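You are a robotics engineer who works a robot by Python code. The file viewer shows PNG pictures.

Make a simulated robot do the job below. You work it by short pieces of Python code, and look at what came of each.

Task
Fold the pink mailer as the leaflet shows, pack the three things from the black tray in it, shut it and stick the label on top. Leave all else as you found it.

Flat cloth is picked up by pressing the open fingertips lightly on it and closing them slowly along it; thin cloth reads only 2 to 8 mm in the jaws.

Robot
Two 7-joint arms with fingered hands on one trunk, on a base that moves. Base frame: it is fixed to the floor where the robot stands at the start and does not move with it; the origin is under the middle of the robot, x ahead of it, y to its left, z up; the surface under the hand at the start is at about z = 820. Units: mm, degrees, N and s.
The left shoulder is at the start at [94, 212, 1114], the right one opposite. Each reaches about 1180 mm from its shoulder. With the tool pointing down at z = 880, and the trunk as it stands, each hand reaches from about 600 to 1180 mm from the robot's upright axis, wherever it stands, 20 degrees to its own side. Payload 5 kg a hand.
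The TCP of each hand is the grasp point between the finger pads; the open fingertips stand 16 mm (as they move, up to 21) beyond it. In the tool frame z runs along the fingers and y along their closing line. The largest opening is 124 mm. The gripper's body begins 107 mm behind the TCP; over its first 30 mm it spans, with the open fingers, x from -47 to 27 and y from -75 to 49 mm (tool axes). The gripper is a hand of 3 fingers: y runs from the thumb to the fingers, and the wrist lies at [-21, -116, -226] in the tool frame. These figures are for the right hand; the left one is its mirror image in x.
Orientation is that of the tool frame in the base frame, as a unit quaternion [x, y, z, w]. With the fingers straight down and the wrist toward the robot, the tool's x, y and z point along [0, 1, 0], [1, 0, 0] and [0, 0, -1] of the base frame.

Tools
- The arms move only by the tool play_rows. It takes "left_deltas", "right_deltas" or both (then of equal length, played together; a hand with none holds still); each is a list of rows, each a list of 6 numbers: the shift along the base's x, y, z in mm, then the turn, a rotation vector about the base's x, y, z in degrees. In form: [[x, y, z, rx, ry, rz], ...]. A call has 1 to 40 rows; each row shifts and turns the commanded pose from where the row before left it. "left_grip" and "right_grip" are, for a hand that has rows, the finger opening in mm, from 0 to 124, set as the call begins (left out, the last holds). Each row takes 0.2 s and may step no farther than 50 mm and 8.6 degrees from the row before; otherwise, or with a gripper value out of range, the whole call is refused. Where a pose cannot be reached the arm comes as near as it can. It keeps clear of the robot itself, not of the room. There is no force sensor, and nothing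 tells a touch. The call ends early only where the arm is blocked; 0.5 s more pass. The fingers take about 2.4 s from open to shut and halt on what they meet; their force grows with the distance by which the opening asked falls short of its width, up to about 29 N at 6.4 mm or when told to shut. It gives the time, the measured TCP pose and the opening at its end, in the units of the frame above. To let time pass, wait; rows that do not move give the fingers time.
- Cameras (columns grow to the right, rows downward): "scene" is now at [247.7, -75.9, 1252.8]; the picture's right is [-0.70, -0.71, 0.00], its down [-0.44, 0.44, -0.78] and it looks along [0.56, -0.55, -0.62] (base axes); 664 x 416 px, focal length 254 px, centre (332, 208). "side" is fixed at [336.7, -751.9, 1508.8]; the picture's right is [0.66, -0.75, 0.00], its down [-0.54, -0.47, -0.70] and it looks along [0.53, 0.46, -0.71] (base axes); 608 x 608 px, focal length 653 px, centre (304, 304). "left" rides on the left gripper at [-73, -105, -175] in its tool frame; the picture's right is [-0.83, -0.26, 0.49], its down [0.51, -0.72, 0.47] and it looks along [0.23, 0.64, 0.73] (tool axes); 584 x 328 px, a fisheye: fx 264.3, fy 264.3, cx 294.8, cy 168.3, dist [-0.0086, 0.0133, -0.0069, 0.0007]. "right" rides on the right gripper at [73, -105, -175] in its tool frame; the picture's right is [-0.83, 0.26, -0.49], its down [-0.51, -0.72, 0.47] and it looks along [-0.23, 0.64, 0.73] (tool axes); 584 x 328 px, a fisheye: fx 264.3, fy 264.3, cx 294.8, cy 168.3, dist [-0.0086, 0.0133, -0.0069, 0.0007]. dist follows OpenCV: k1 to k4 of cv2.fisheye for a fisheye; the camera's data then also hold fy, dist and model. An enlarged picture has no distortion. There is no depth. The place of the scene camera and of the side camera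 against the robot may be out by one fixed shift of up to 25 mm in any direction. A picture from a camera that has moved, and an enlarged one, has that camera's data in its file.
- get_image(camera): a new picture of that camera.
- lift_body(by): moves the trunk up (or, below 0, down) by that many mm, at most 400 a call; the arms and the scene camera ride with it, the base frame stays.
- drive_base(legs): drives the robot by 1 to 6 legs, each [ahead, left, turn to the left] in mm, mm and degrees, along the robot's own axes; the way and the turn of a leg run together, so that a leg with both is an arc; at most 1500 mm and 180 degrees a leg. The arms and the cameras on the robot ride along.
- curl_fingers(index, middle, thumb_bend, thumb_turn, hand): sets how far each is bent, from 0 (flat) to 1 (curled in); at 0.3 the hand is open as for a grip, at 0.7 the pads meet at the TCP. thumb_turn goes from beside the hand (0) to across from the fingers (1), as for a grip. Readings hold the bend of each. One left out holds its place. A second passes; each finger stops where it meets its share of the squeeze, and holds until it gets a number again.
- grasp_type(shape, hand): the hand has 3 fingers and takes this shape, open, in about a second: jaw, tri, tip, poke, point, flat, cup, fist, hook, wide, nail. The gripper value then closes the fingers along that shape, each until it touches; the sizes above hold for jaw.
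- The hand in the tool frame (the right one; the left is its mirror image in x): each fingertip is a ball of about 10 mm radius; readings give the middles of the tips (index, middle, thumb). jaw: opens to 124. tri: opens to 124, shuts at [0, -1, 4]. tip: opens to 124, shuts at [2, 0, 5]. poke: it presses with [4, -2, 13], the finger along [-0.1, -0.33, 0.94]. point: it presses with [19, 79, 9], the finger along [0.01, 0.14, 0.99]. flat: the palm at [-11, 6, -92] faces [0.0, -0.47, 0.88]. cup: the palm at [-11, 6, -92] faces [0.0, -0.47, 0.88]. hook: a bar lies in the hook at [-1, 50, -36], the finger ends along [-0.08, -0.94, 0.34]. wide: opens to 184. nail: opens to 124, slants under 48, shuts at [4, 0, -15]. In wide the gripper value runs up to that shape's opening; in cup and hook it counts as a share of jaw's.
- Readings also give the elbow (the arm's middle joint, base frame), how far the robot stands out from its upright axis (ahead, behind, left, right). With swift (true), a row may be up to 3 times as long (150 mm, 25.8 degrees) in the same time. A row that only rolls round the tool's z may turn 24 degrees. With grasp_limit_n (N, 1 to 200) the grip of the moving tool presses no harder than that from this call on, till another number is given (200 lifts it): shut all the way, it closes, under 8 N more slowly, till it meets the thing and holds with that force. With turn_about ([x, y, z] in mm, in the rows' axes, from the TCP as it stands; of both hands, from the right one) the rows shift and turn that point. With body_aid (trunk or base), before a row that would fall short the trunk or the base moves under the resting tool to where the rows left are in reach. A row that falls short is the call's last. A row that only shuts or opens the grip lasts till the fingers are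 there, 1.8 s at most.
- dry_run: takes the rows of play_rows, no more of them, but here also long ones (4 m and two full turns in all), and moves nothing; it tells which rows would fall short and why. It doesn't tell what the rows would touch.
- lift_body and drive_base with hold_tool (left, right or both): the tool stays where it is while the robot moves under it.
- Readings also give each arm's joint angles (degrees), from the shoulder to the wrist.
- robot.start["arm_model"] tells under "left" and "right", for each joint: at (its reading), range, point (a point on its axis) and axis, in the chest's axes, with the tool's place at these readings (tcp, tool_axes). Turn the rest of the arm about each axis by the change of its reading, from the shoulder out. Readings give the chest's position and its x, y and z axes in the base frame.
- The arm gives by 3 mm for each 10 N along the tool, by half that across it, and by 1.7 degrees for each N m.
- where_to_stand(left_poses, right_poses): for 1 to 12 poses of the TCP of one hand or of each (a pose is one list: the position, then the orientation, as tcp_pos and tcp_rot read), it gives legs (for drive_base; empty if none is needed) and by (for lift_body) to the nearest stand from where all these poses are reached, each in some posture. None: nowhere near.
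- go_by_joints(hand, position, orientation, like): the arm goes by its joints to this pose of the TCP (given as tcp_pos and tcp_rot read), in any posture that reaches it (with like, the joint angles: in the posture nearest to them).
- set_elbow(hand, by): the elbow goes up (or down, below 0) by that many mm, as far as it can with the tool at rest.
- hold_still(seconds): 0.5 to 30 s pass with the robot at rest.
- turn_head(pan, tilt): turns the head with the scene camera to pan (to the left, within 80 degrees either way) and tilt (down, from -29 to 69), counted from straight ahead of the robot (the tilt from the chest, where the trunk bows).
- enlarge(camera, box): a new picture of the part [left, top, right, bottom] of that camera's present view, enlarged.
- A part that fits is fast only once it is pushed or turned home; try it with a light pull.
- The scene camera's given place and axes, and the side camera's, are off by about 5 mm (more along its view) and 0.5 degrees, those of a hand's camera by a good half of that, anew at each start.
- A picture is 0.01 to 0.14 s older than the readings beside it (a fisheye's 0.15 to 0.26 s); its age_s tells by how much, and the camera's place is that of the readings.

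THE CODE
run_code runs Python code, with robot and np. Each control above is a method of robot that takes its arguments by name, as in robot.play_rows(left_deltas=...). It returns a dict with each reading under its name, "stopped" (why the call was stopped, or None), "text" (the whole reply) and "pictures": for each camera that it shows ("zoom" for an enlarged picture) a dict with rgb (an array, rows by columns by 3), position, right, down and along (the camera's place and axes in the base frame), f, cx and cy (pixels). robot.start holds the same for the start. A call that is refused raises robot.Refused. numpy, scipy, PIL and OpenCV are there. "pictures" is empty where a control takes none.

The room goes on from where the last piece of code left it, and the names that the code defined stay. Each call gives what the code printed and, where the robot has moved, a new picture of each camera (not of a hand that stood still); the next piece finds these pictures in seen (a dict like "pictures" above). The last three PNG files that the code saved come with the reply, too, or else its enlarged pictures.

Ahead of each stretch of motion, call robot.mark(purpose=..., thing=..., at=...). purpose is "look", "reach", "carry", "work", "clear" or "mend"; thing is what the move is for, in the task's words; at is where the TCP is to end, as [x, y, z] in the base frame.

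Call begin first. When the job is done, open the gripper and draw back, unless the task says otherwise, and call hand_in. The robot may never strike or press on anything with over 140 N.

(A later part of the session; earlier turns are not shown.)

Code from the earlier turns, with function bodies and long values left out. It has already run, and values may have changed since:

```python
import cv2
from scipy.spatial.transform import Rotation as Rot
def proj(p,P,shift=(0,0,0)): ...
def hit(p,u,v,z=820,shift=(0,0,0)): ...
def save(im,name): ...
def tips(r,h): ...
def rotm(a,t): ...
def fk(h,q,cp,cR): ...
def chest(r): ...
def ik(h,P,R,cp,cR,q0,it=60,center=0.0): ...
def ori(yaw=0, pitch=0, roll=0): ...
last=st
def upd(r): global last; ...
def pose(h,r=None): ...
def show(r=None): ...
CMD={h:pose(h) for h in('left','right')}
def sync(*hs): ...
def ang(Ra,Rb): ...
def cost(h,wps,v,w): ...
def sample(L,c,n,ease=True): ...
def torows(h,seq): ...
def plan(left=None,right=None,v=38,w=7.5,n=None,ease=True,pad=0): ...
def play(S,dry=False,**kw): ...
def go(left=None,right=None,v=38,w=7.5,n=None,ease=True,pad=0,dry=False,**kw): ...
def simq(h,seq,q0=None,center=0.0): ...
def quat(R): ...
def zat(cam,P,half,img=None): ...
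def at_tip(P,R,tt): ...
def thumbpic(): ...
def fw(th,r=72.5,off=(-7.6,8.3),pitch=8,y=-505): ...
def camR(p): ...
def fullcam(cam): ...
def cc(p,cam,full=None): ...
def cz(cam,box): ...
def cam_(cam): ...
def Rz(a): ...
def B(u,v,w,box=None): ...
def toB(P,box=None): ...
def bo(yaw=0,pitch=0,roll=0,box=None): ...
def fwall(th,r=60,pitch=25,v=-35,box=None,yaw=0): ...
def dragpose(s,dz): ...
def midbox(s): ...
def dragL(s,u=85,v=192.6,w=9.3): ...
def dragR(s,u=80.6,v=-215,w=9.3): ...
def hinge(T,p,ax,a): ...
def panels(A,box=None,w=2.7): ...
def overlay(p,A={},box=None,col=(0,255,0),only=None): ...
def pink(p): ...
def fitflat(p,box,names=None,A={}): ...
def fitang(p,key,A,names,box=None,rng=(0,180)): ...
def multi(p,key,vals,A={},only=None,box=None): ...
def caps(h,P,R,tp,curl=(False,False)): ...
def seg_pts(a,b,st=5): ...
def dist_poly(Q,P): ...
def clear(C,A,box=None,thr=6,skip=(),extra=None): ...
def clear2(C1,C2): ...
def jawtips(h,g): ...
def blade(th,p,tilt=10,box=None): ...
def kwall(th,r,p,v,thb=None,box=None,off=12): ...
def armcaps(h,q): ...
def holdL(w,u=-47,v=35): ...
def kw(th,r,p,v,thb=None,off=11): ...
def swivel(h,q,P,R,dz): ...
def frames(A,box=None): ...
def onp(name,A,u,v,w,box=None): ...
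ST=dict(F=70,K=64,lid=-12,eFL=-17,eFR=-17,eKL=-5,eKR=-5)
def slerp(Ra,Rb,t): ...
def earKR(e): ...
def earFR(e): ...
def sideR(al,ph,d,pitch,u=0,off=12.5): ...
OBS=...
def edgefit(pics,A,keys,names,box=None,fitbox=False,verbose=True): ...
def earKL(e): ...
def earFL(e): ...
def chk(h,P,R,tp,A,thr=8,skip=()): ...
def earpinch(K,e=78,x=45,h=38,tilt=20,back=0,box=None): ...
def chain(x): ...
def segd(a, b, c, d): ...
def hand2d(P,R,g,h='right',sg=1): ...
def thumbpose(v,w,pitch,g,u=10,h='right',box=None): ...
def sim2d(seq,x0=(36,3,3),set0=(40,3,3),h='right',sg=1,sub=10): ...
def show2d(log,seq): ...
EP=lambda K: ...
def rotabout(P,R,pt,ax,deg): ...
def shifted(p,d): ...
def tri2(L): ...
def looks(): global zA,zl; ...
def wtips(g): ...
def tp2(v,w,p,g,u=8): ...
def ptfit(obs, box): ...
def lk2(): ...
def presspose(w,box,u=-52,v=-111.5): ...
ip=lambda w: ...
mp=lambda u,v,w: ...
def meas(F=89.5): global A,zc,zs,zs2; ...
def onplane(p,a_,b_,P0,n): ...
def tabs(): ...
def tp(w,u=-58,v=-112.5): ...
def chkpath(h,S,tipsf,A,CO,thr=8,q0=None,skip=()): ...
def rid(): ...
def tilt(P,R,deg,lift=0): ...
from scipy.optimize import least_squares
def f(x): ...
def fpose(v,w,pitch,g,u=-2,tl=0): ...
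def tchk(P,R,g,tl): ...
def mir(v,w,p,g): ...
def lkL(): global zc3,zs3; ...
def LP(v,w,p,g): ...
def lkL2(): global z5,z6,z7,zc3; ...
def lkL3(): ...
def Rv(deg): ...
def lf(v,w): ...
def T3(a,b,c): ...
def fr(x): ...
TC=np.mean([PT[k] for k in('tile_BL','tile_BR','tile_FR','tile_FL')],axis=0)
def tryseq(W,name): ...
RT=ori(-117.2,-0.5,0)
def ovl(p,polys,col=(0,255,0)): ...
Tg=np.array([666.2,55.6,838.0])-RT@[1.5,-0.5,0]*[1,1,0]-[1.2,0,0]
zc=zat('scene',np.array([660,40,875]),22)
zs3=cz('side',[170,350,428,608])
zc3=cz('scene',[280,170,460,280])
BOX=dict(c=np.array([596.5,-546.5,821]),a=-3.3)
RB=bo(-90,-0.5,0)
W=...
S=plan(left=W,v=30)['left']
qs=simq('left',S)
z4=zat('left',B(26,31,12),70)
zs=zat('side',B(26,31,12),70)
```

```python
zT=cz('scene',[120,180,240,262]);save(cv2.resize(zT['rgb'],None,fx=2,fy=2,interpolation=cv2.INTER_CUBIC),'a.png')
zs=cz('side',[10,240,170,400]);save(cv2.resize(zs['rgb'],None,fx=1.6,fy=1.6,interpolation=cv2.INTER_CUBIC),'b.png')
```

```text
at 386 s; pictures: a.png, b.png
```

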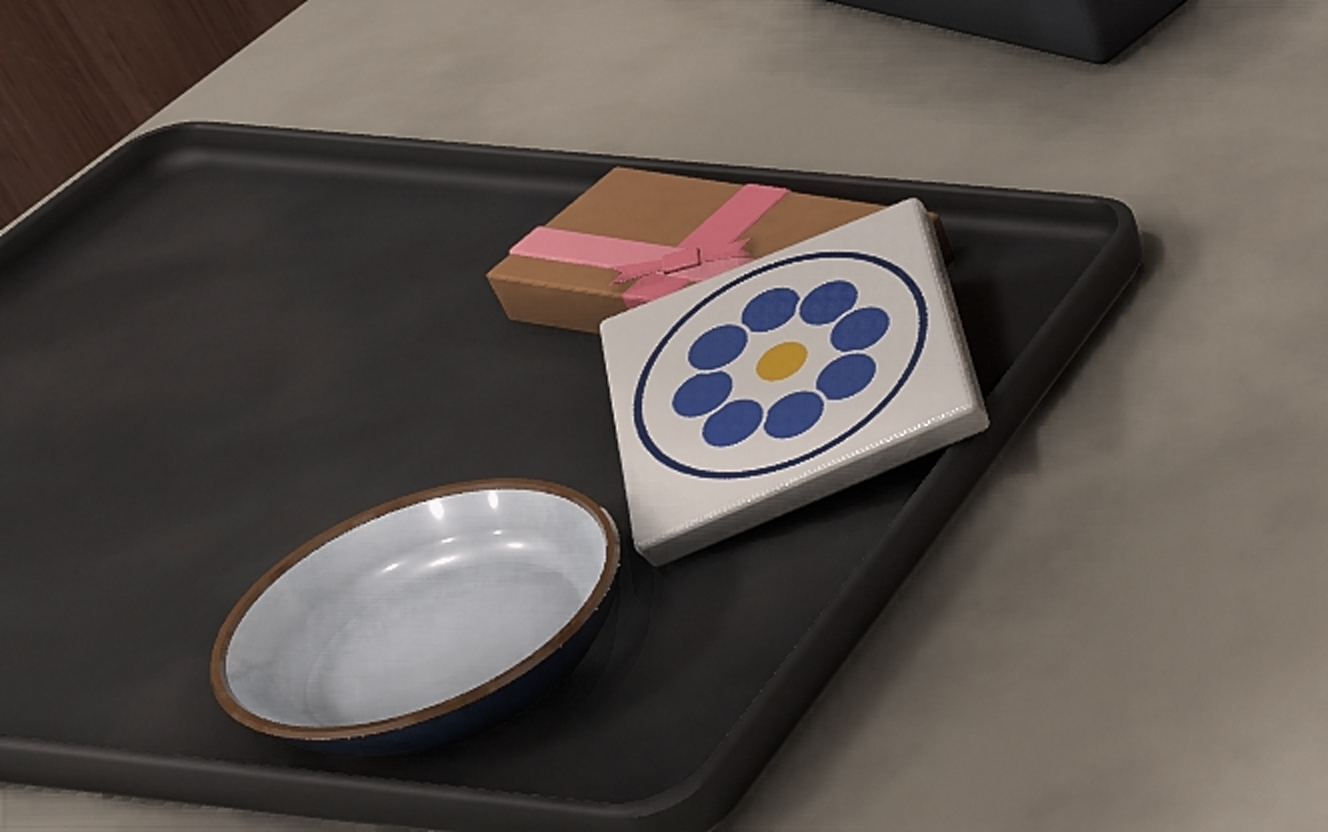

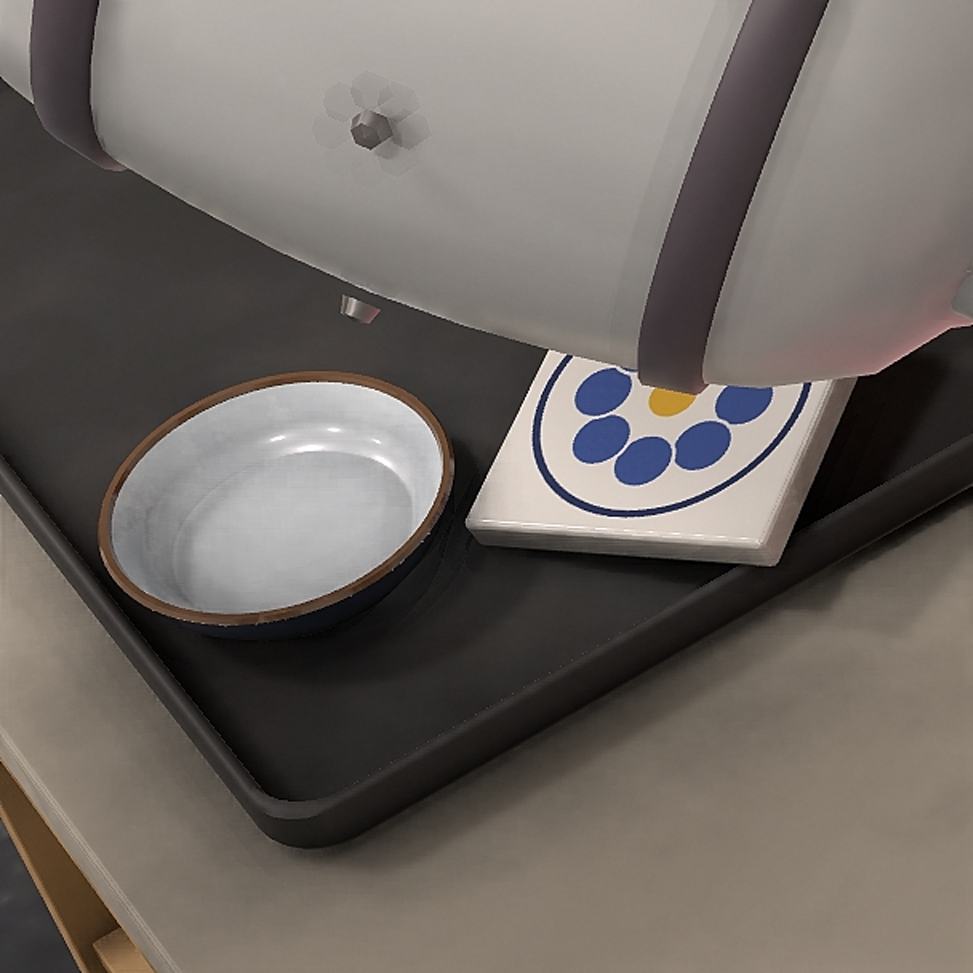

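```python
loc={'a':(-39.3,39.3,0),'b':(39.3,39.3,0),'c':(39.3,-39.3,0),'d':(-39.3,-39.3,0)}
obs=[(zT,638/2,551/2,loc['a']),(zT,599/2,323/2,loc['b']),(zT,917/2,197/2,loc['c']),(zT,976/2,407/2,loc['d']),(zT,782/2,361/2,(0,0,0)),(zs,466/1.6,524/1.6,loc['a']),(zs,766/1.6,543/1.6,loc['d']),(zs,672/1.6,396/1.6,(0,0,0))]
def ft_(x):
    R=Rot.from_rotvec(np.radians(x[3:])).as_matrix();return np.concatenate([(proj(p,x[:3]+R@q)-[a_,b_])/p['f']*700 for p,a_,b_,q in obs])
s=least_squares(ft_,[640,-110,850,0,-10,30]);print(s.x.round(1),s.fun.round(1))
Rt=Rot.from_rotvec(np.radians(s.x[3:])).as_matrix();ct=s.x[:3];print(Rt.round(2),np.degrees(np.arccos(Rt[2,2])))
for k,q in loc.items():print(k,(ct+Rt@q).round(1))
rim={0:[(98/1.6,540/1.6),(300/1.6,370/1.6),(455/1.6,465/1.6),(240/1.6,626/1.6),(170/1.6,412/1.6),(400/1.6,565/1.6)],1:[(210/2,670/2),(510/2,478/2),(620/2,545/2),(330/2,741/2),(310/2,540/2),(520/2,675/2)]}
def fr(x): return [np.linalg.norm(hit(p,a_,b_,844.7)[:2]-x[:2])-40.3 for p,k in((zs,0),(zT,1)) for a_,b_ in rim[k]]
s=least_squares(fr,[570,-62]);print(s.x.round(1),np.round(s.fun,1));DISH=np.array([*s.x,844.7,40.3])
print([hit(zT,a_/2,b_/2,843).round(1) for a_,b_ in[(616,167),(486,274),(940,215)]])
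```

```text
[ 647.5 -114.3  848.3   -6.7  -11.1   28. ] [-0.3 -1.2  0.1 -0.3 -0.9 -0.  -0.7 -0.5  0.1  0.4  0.3  0.9  0.1  1.3  1.1  1.3]
[[ 0.9 -0.5 -0.2]
 [ 0.5  0.9  0.1]
 [ 0.2 -0.2  1. ]] 12.873616929902497
a [595.6 -98.6 835.9]
b [663.6 -61.1 848.2]
c [ 699.4 -130.   860.7]
d [ 631.4 -167.5  848.4]
[569.5 -64.8] [-0.4  1.6 -0.1 -0.2  2.5 -0.1 -1.1 -0.   1.   1.3 -0.5  1.6]
[array([737.6, -27.2, 843. ]), array([689.9, -16.5, 843. ]), array([ 715.2, -125.3,  843. ])]
at 386 s; pictures: none, as the robot has not moved
```

```python
ct=ct+np.array([3.3,3.0,-1.5])
zt_=-Rt[:,2];yt=-Rt[:,1];RT2=np.column_stack([np.cross(yt,zt_),yt,zt_]);print(RT2.round(2))
def tgrasp(ct,Rt,RT2,dep=4.5,sh=7): return ct+Rt[:,0]*sh-Rt[:,2]*dep-RT2@np.array([1.5,-0.7,4.8])
Pg=tgrasp(ct,Rt,RT2);Ppre=Pg+Rt[:,2]*42
print(Pg,[(Pg+RT2@t).round(1) for t in jawtips('left',94)])
W=[(B(22,31,110),RB),(B(10,120,135),slerp(RB,RT2,0.2)),(Ppre+[0,-40,40],slerp(RB,RT2,0.9)),(Ppre,RT2)]
S=plan(left=W,v=42)['left']
chkpath('left',S,lambda i:[jawtips('left',60 if i<3 else 94)],ST,None,thr=10)
r=play({'left':S},dry=True)
```

```text
[[ 0.9  0.5  0.2]
 [ 0.5 -0.9 -0.1]
 [ 0.2  0.2 -1. ]]
[ 655.8 -109.2  848.1] [array([ 675.9, -163.3,  851. ]), array([ 696.7, -151.9,  854.2]), array([630.3, -58.7, 835. ])]
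0 [24. 31. 34.] [ 144.   27. -121.   93.  -42.   41.  127.] 0.0 26 [({}, '')]
1 [23. 31. 67.] [ 146.   27. -120.   94.  -41.   43.  127.] 0.0 24 [({}, '')]
2 [ 22.  31. 106.] [ 149.   27. -119.   94.  -40.   45.  128.] 0.0 21 [({}, '')]
3 [ 18.  64. 119.] [ 151.   31. -120.   97.  -40.   45.  129.] 0.0 19 [({}, '')]
4 [ 13. 101. 130.] [ 153.   36. -121.  100.  -41.   44.  130.] 0.0 17 [({}, '')]
5 [ 11. 139. 133.] [ 155.   40. -123.  102.  -43.   43.  131.] 0.0 15 [({}, '')]
6 [ 13. 177. 130.] [ 155.   44. -124.  103.  -44.   42.  130.] 0.0 15 [({}, '')]
7 [ 16. 216. 126.] [ 156.   48. -126.  104.  -45.   41.  130.] 0.0 14 [({}, '')]
8 [ 18. 254. 122.] [ 157.   52. -127.  104.  -46.   41.  130.] 0.0 13 [({}, '')]
9 [ 21. 293. 118.] [ 158.   56. -128.  104.  -47.   40.  129.] 0.0 12 [({}, '')]
10 [ 23. 331. 115.] [ 158.   59. -129.  103.  -48.   40.  128.] 0.0 12 [({}, '')]
11 [ 25. 370. 111.] [ 158.   63. -130.  103.  -49.   40.  127.] 0.0 12 [({}, '')]
12 [ 27. 407. 104.] [ 158.   66. -130.  101.  -49.   40.  126.] 0.0 12 [({}, '')]
13 [ 26. 430.  80.] [ 157.   68. -131.  101.  -50.   38.  124.] 0.0 13 [({}, '')]
14 [ 25. 442.  68.] [ 156.   69. -131.  101.  -49.   37.  123.] 0.0 14 [({}, '')]
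every row is in reach
left fingertips at the last pose, as now bent (base frame): [[659.0, -144.0, 889.0], [680.0, -133.0, 894.0], [630.0, -70.0, 879.0]]
at 386 s; pictures: scene, side
```

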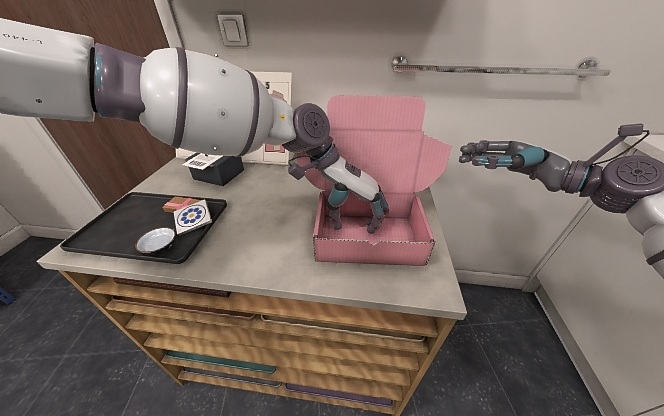

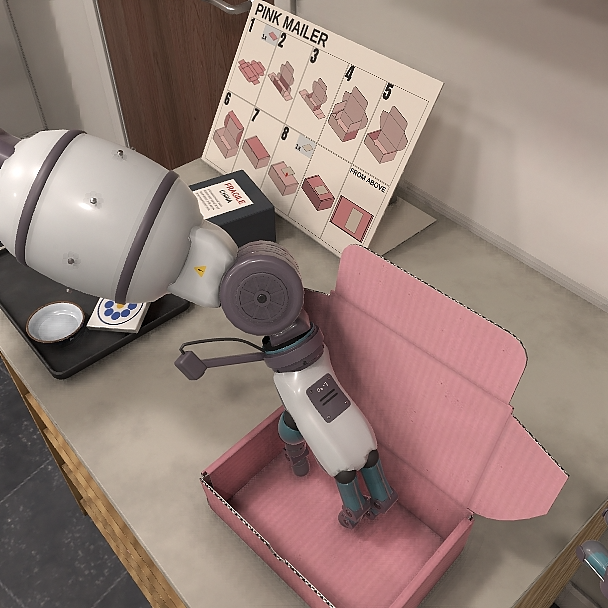

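```python
robot.mark(purpose='mend',thing='tile',at=Ppre.round().tolist())
r=play({'left':S},left_grip=94)
show();print(last['left_fingertips'])
TILE=[ct+Rt@q for q in loc.values()]
DRIM=[[DISH[0]+3.3+DISH[3]*np.cos(a),DISH[1]+3+DISH[3]*np.sin(a),DISH[2]-1.5] for a in np.linspace(0,2*np.pi,24,endpoint=False)]
z4=zat('left',ct,75);zs=zat('side',ct,45);zc=zat('scene',ct,28)
save(cv2.resize(ovl(z4,[TILE,DRIM]),None,fx=1.5,fy=1.5),'a.png');save(np.hstack([ovl(zs,[TILE]),cv2.resize(ovl(zc,[TILE]),(970,608))]),'b.png')
```

```text
left at [ 647.6 -105.4  887.9] err [ 0.7  1.1 -1.1] rot err 0.6 grip 94.9
left [ 647.6 -105.4  887.9] grip 94.9 wide [0.4, 0.4, 0.39, 0.99] q [ 143.   71. -116.  100.  -56.   41.  126.] elb [ 162.  188. 1163.] 
   tips [[666.6, -158.6, 889.9], [687.1, -147.4, 894.4], [622.0, -55.2, 875.6]]
right [ 682.1 -777.1  992.4] grip 42.9 jaw [0.56, 0.56, 0.56, 1.0] q [ 63.  61. -21.  97. 125. -39.  40.] elb [  129. -1092.   920.] 
   tips [[714.8, -773.8, 994.4], [709.9, -774.5, 971.8], [650.2, -771.5, 998.7]]
t 389.0 base [-106.5, -467.9, 0.0] chest [-34.1, -469.2, 1130.2]
[[-8.5, 55.6, 5.2], [15.3, 55.8, 4.3], [-0.2, -57.6, 3.7]]
at 389 s; pictures: scene, left, side, a.png, b.png
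```

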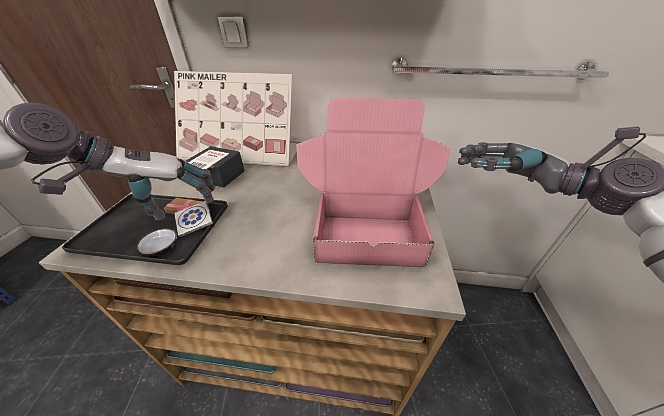

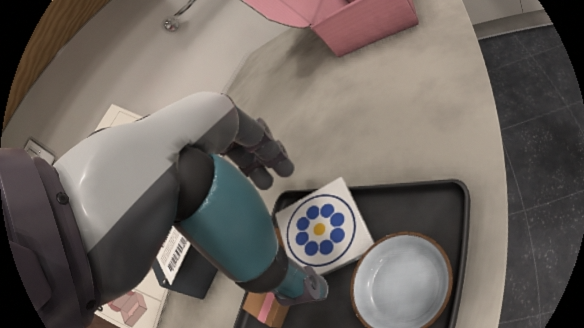

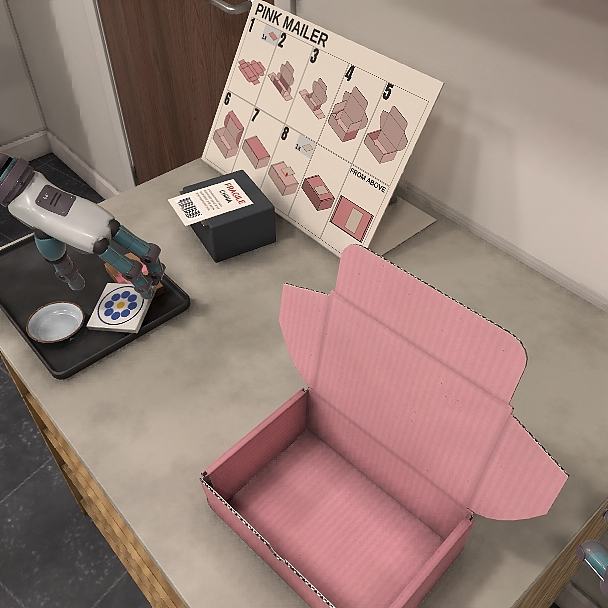

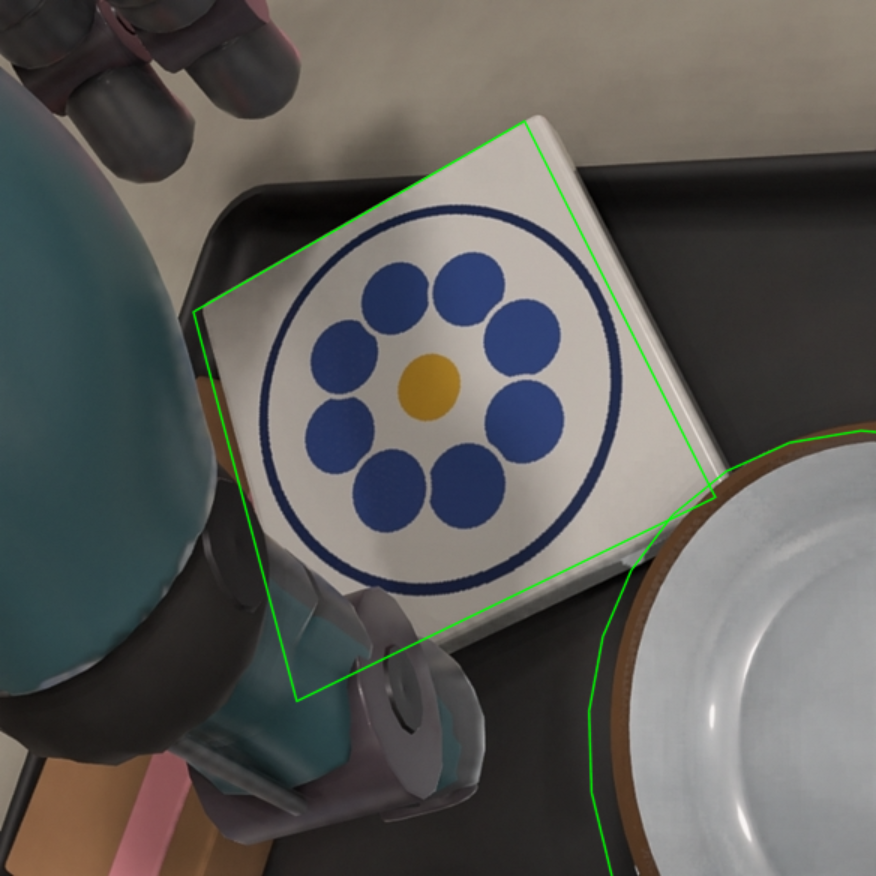

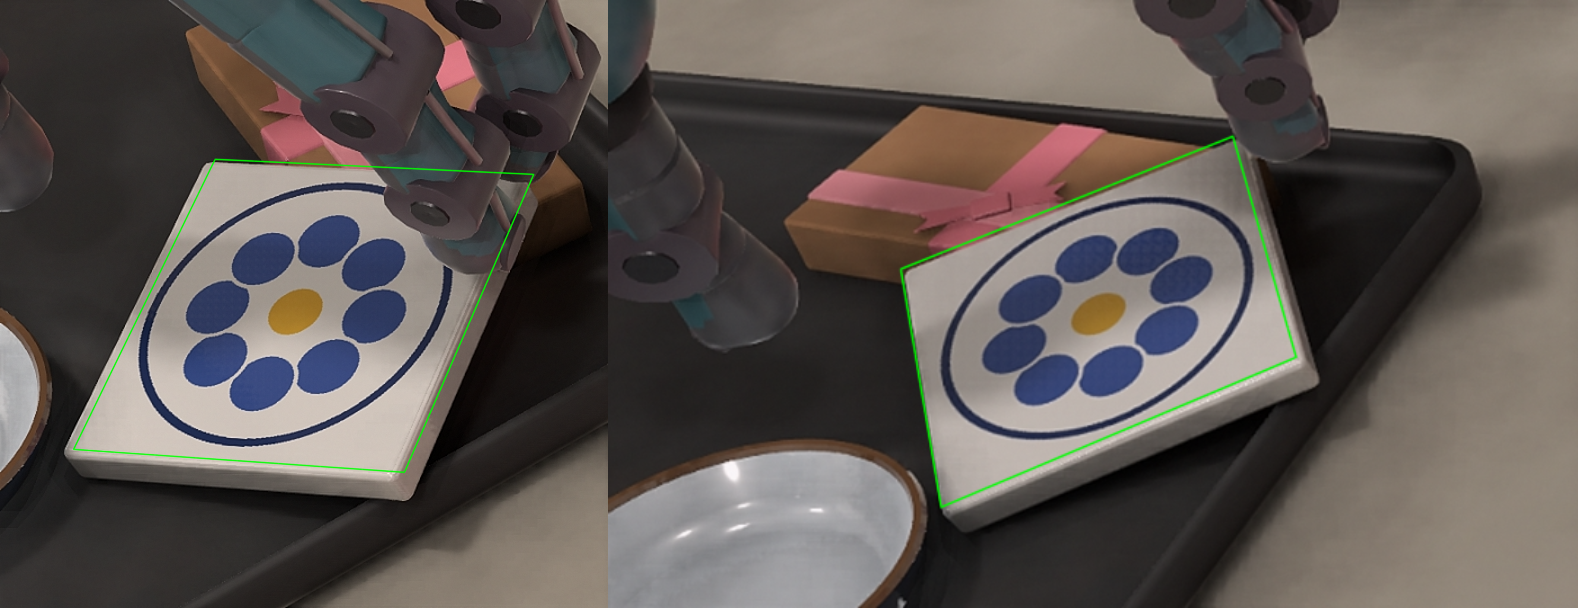

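```python
k6=416/608
obs=[(z4,541/1.5,114/1.5,loc['d']),(z4,202/1.5,309/1.5,loc['c']),(z4,429/1.5,387/1.5,(0,0,0)),(z4,429/1.5,387/1.5,(0,0,0)),(z4,429/1.5,387/1.5,(0,0,0)),
(zs,65,453,loc['a']),(zs,206,163,loc['b']),(zs,404,480,loc['d']),(zs,295.5,311,(0,0,0)),(zc,(942-608)*k6,513*k6,loc['a']),(zc,(902-608)*k6,271*k6,loc['b']),(zc,(1238-608)*k6,140*k6,loc['c']),(zc,(1305-608)*k6,362*k6,loc['d']),(zc,(1098-608)*k6,314*k6,(0,0,0))]
def ft_(x):
    R=Rot.from_rotvec(np.radians(x[3:])).as_matrix();return np.concatenate([(proj(p,x[:3]+R@q)-[a_,b_])/p['f']*np.linalg.norm(x[:3]-p['position'])*(1.5 if p is z4 else 1) for p,a_,b_,q in obs])
s=least_squares(ft_,[640,-110,850,0,-10,30]);print(s.x.round(1),s.fun.round(1))
Rt=Rot.from_rotvec(np.radians(s.x[3:])).as_matrix();ct=s.x[:3]
for k,q in loc.items():print(k,(ct+Rt@q).round(1))
z5=zat('left',np.array([570,-62,843]),75);save(z5['rgb'],'a.png')
zt_=-Rt[:,2];yt=-Rt[:,1];RT2=np.column_stack([np.cross(yt,zt_),yt,zt_])
for sh in(7,12):
    Pg=tgrasp(ct,Rt,RT2,4.5,sh);print(Pg,[(Pg+RT2@t).round(1) for t in last['left_fingertips']],[(Pg+RT2@t).round(1) for t in jawtips('left',78)])
print([hit(z4,a_/1.5,b_/1.5,836).round(1) for a_,b_ in[(270,185),(600,167),(800,157),(620,195)]])
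```

```text
[ 648.9 -112.4  846.6   -5.4  -11.1   28.3] [-1.7  0.7  0.2 -0.5 -0.4 -0.6 -0.4 -0.6 -0.4 -0.6  0.6  0.6  0.5  0.1 -0.3  0.7  1.4  1.5 -0.4 -0.4 -0.9  0.2 -0.8  0.8 -1.3  0.9 -0.7  0.9]
a [596.8 -96.7 834.9]
b [664.7 -59.1 847.6]
c [ 700.9 -128.   858.3]
d [ 633.1 -165.7  845.6]
[ 653.9 -110.3  847.9] [array([ 673.3, -163.4,  849. ]), array([ 693.7, -152.1,  853.8]), array([627.9, -60.1, 836.4])] [array([ 670.6, -157.3,  848.4]), array([ 691.4, -145.9,  851.8]), array([631.6, -66.7, 837.1])]
[ 658.2 -107.9  848.7] [array([ 677.6, -161. ,  849.8]), array([ 698. , -149.7,  854.6]), array([632.2, -57.7, 837.2])] [array([ 674.9, -155. ,  849.2]), array([ 695.7, -143.5,  852.6]), array([636. , -64.3, 838. ])]
[array([ 713.5, -169.6,  836. ]), array([ 623.7, -157.7,  836. ]), array([ 584.8, -152.3,  836. ]), array([ 618.9, -150.9,  836. ])]
at 389 s; pictures: a.png
```

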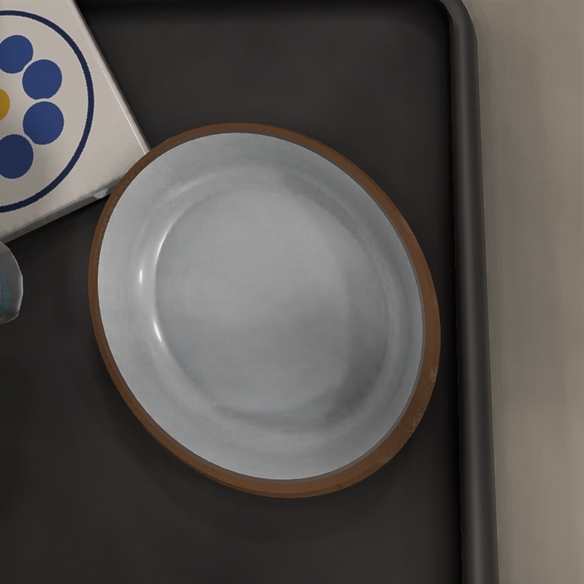

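```python
Pg=tgrasp(ct,Rt,RT2,4.8,10)
robot.mark(purpose='mend',thing='tile',at=Pg.round().tolist())
r=go(left=[(Pg+Rt[:,2]*14,RT2),(Pg,RT2)],v=11)
print([(Rt.T@(np.array(t)-ct)).round(1) for t in tips(last,'left')])
r=play({'left':[CMD['left']]*2},left_grip=55,grasp_limit_n=24)
print([(Rt.T@(np.array(t)-ct)).round(1) for t in tips(last,'left')],last['left_fingertips'])
z4=zat('left',ct,75);zs=zat('side',ct,36);zc=zat('scene',ct,24)
save(cv2.resize(z4['rgb'],None,fx=1.5,fy=1.5),'a.png');save(np.hstack([zs['rgb'],cv2.resize(zc['rgb'],(970,608))]),'b.png')
```

```text
left at [ 657.7 -108.5  848.9] err [1.2 0.4 0.8] rot err 0.5 grip 94.9
[array([  1. , -56.5,  -4.9]), array([ 24.8, -56.9,  -4.1]), array([10. , 56.6, -2.8])]
left at [ 657.2 -106.6  847.8] err [ 0.7  2.3 -0.3] rot err 0.5 grip 74.1
[array([  0. , -44.4,  -5.8]), array([ 24.7, -44.3,  -5.5]), array([11.1, 50.2, -3.8])] [[-9.8, 45.5, 5.3], [14.9, 45.3, 4.9], [0.7, -49.1, 3.8]]
at 392 s; pictures: scene, left, side, a.png, b.png
```

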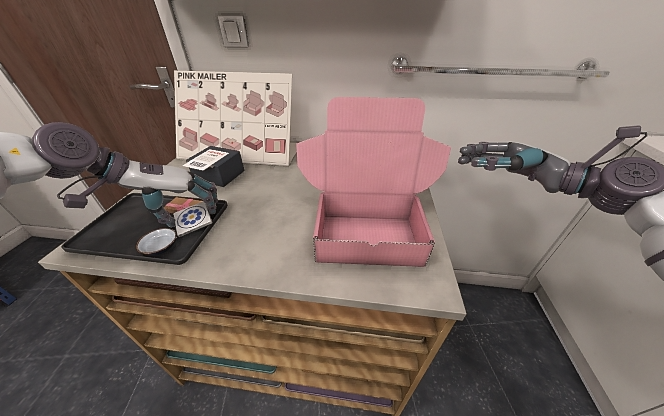

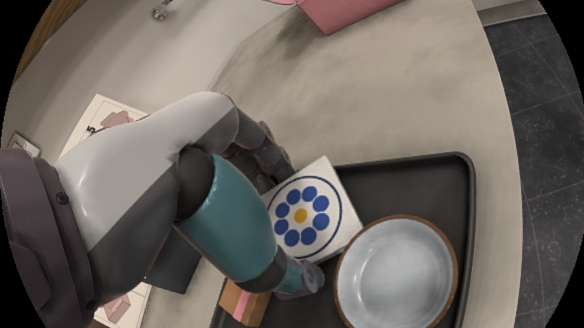

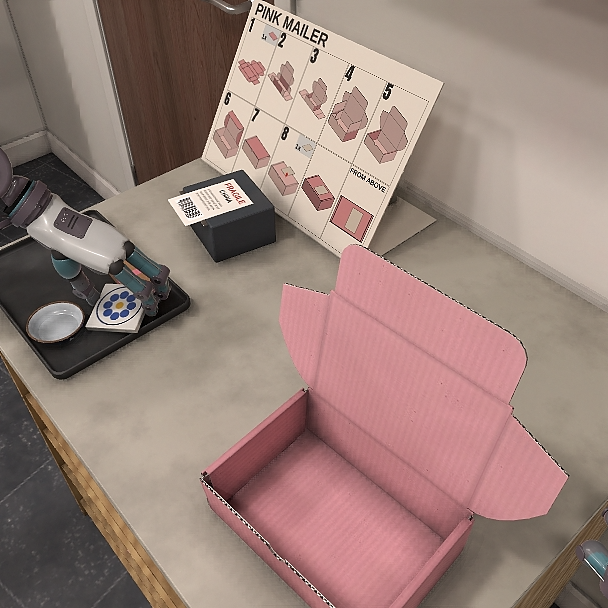

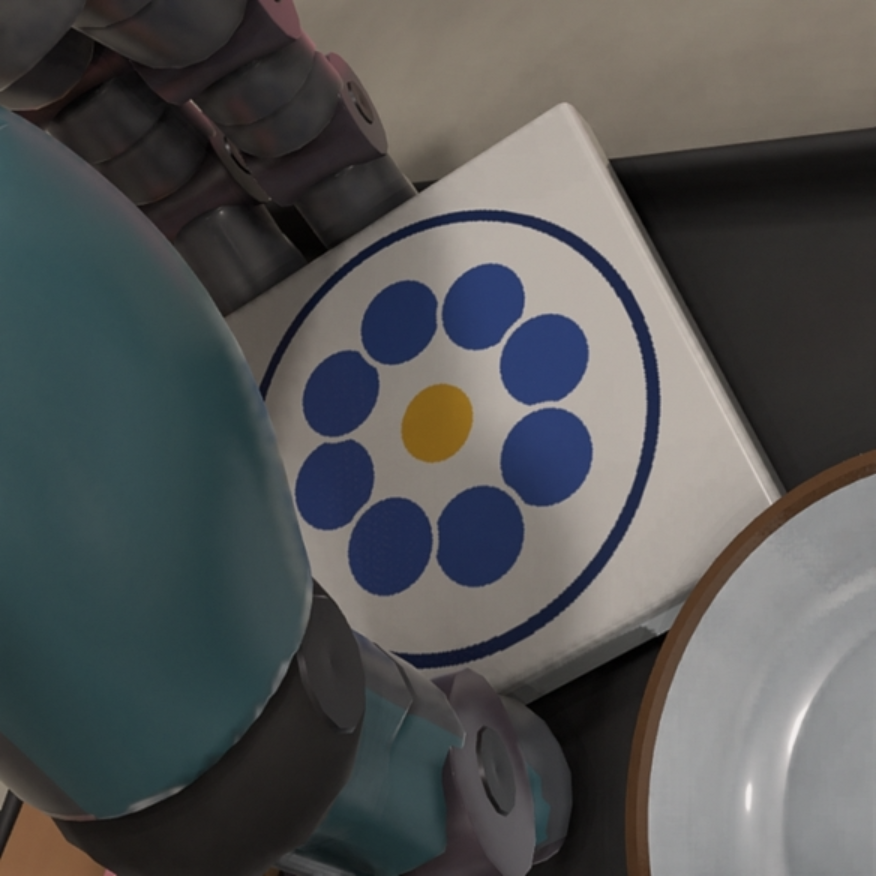

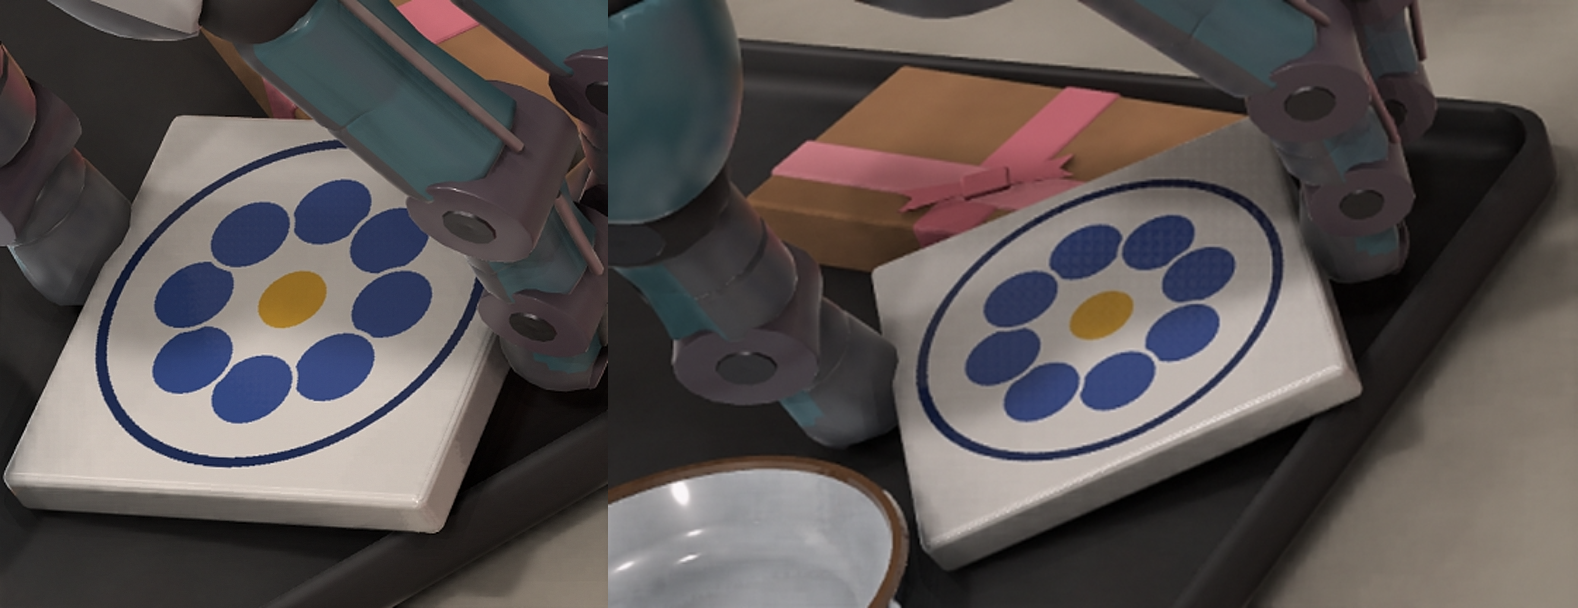

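```python
def tilepx():
    z=cz('left',[250,140,380,270]);im=z['rgb'].astype(int)
    m=(im[...,0]>im[...,2]+45)&(im[...,1]>im[...,2]+30)&(im[...,0]>80)
    n,lab,st,cen=cv2.connectedComponentsWithStats(m.astype(np.uint8));k=1+np.argmin([np.hypot(*(c-[230,335]))+(1e4 if a<300 else 0) for c,a in zip(cen[1:],st[1:,4])]);return cen[k].round(1),st[k,4],z
c0,a0,z0=tilepx();print(c0,a0)
robot.mark(purpose='carry',thing='tile',at=B(24.5,31,18).round().tolist())
RL=slerp(RT2,RB,0.3)
r=go(left=[(Pg+[4,-2,16],RT2),(Pg+[2,-8,34],RL)],v=9,w=3.5)
c1,a1,z1=tilepx();print(c1,a1,last['left_fingertips'])
zs=zat('side',ct+[0,0,30],40);zc=zat('scene',ct+[0,0,30],26)
save(np.hstack([z0['rgb'],z1['rgb']]),'a.png');save(np.hstack([zs['rgb'],cv2.resize(zc['rgb'],(970,608))]),'b.png')
```

```text
[222.2 321.4] 2758
left at [ 659.4 -115.   881.8] err [ 0.9  1.9 -0.3] rot err 0.6 grip 73.9
[223.  321.3] 2806 [[-9.8, 45.5, 5.3], [15.8, 45.0, 5.5], [0.7, -49.1, 3.8]]
at 394 s; pictures: scene, left, side, a.png, b.png
```

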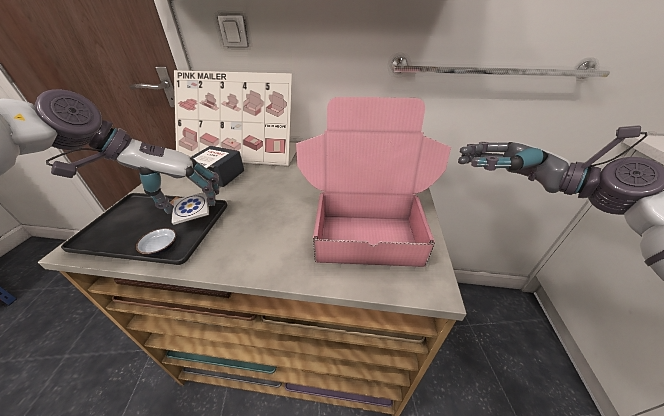

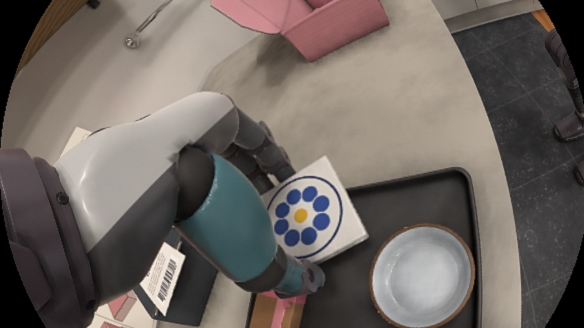

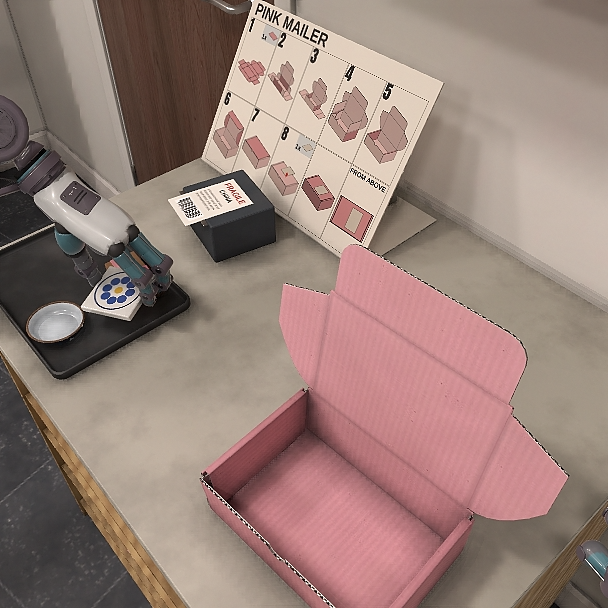

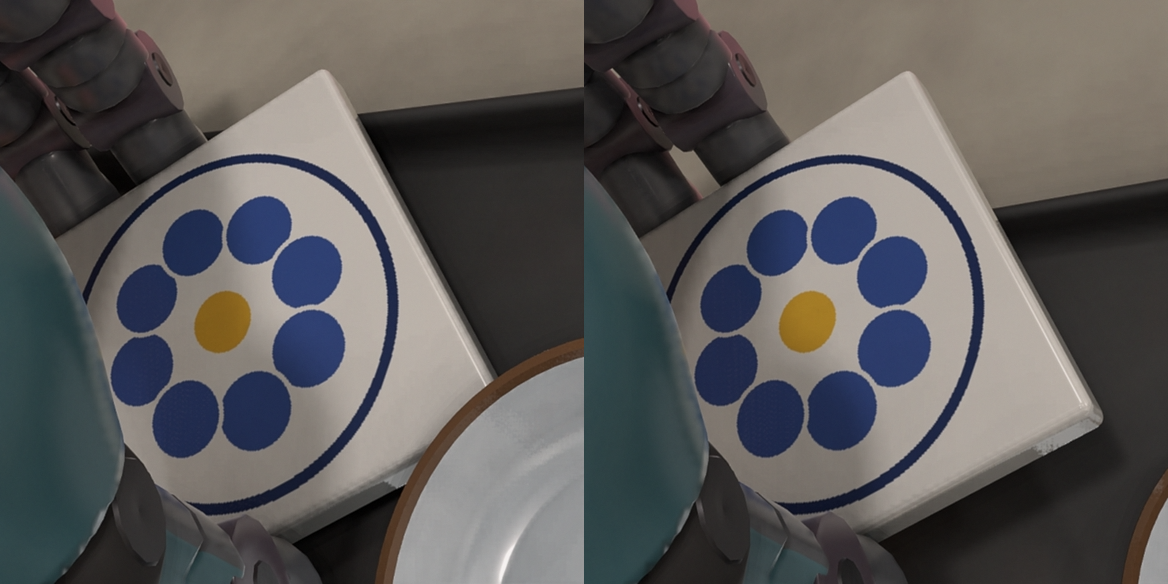

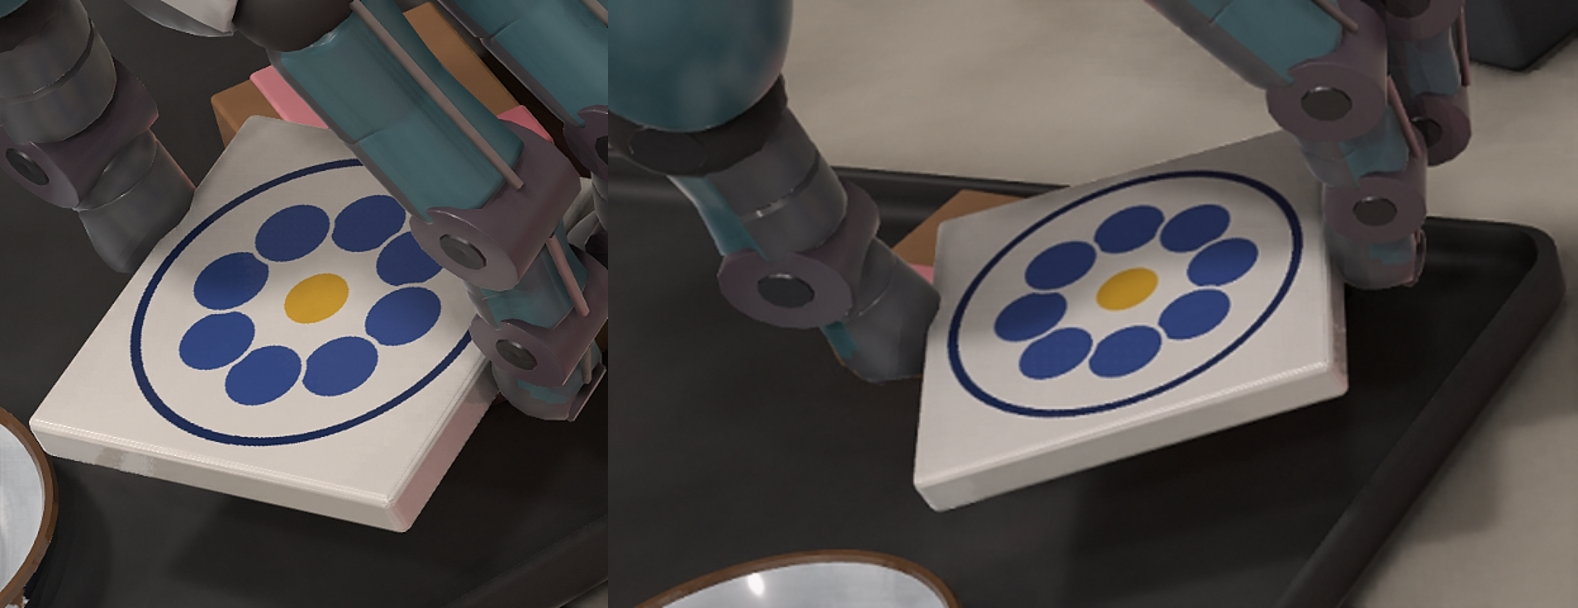

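```python
RB2=bo(-88,0.5,0)
W=[(np.array([645,-190,888.]),slerp(RL,RB2,0.55)),(np.array([628,-280,935.]),slerp(RL,RB2,0.9)),(B(20,190,122),RB2),(B(24,70,120),RB2),(B(30,33,100),RB2),(B(33,33,40),RB2)]
S=plan(left=W,v=26,w=5)['left']
qs=simq('left',S);print([(i,toB(P).round(),clear(caps('left',P,R,jawtips('left',76))+armcaps('left',q[0]),ST,thr=10,extra=OBS)) for i,((P,R),q) in enumerate(zip(S,qs))])
r=play({'left':S[:5]})
c2,a2,z2=tilepx();print(c2,a2,last['left_fingertips'])
if np.linalg.norm(c2-c1)<3 and last['left_grip_width']>73:
    r=play({'left':S[5:]});c3,a3,z3=tilepx();print(c3,a3,last['left_fingertips'])
    zs=zat('side',B(26,31,30),80);save(np.hstack([zs['rgb'],cv2.resize(z3['rgb'],(608,608))]),'a.png')
```

```text
[(0, array([ 36., 422.,  62.]), {}), (1, array([ 33., 401.,  64.]), {}), (2, array([ 30., 377.,  66.]), {}), (3, array([ 27., 353.,  70.]), {}), (4, array([ 24., 332.,  81.]), {}), (5, array([ 22., 310.,  92.]), {}), (6, array([ 19., 289., 103.]), {}), (7, array([ 16., 267., 114.]), {}), (8, array([ 17., 243., 117.]), {}), (9, array([ 19., 219., 119.]), {}), (10, array([ 20., 194., 122.]), {}), (11, array([ 21., 170., 122.]), {}), (12, array([ 21., 146., 121.]), {}), (13, array([ 22., 121., 121.]), {}), (14, array([ 23.,  97., 120.]), {}), (15, array([ 24.,  72., 120.]), {}), (16, array([ 27.,  51., 110.]), {}), (17, array([30., 33., 96.]), {}), (18, array([31., 33., 72.]), {}), (19, array([32., 33., 51.]), {}), (20, array([33., 33., 40.]), {})]
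left at [ 639.5 -215.2  901.7] err [-0.5  1.4 -0.2] rot err 0.4 grip 73.9
[222.9 321.4] 2832 [[-9.8, 45.5, 5.3], [15.8, 45.0, 5.5], [0.7, -49.1, 3.8]]
left at [ 632.3 -514.5  861.9] err [1.  1.  0.9] rot err 0.5 grip 73.9
[222.9 321.6] 2805 [[-9.8, 45.5, 5.3], [15.8, 45.0, 5.5], [0.7, -49.1, 3.8]]
at 399 s; pictures: scene, left, side, a.png
```

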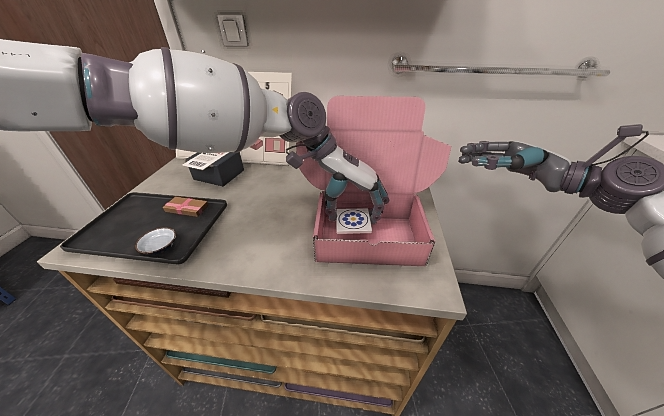

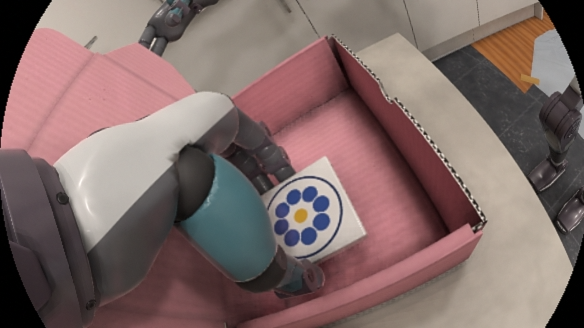

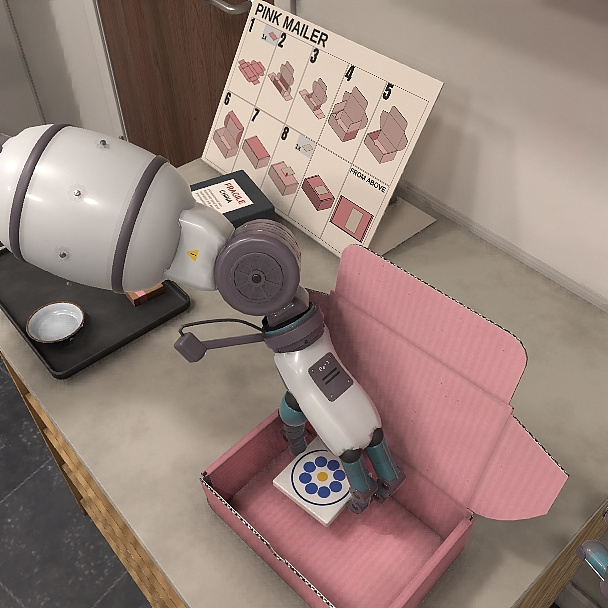

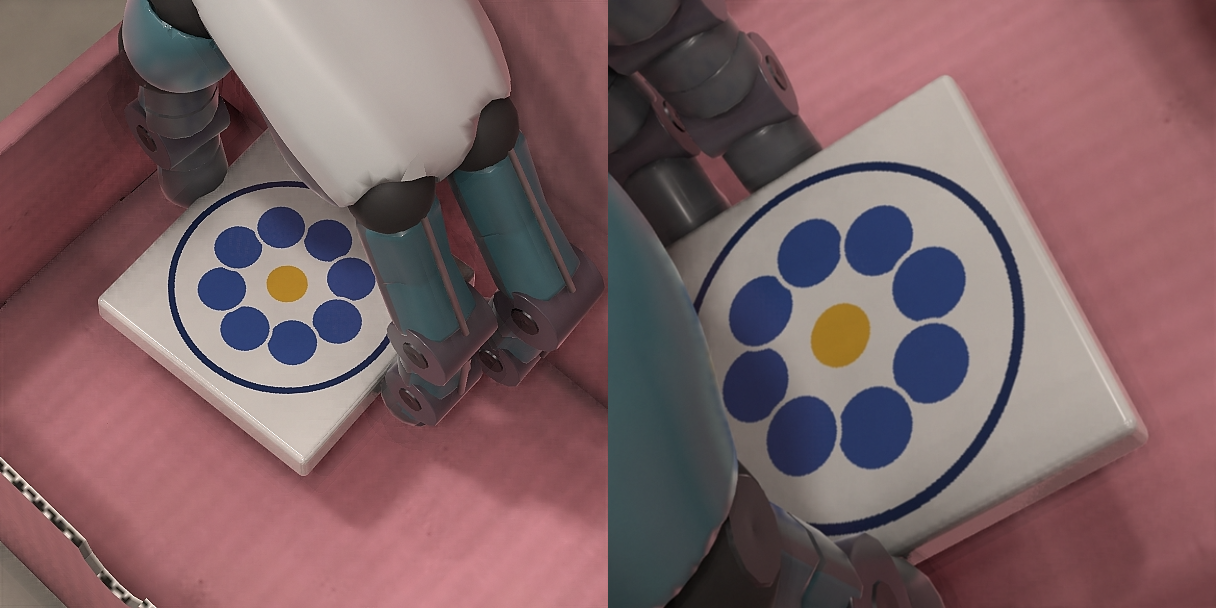

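```python
r=go(left=[(B(34,33,16.5),RB2)],v=7)
print([toB(t).round(1) for t in tips(last,'left')])
robot.mark(purpose='clear',thing='tile',at=B(20,33,120).round().tolist())
r=play({'left':[CMD['left']]*2},left_grip=90)
zs=zat('side',B(26,31,12),80);z4=zat('left',B(26,31,12),70);save(np.hstack([zs['rgb'],cv2.resize(z4['rgb'],(608,608))]),'a.png')
print([hit(z5,a_,b_,843).round(1) for a_,b_ in[(225,123),(88,290),(290,497),(440,330),(130,175),(385,195),(135,420),(410,440)]])
```

```text
left at [ 632.5 -515.1  839.3] err [0.2 0.4 1.8] rot err 0.5 grip 73.9
[array([ 25.7, -12.4,  13.3]), array([ 51.2, -11.1,  13. ]), array([33.4, 82.5, 14.2])]
left at [ 632.6 -512.2  839.5] err [0.3 3.3 2. ] rot err 0.6 grip 83.6
[array([ 570.8, -103.4,  843. ]), array([609.2, -57.9, 843. ]), array([559.6, -24.1, 843. ]), array([529. , -58.6, 843. ]), array([598.2, -89.2, 843. ]), array([535.4, -85. , 843. ]), array([594.1, -30.7, 843. ]), array([536.8, -38.5, 843. ])]
at 403 s; pictures: scene, left, side, a.png
```

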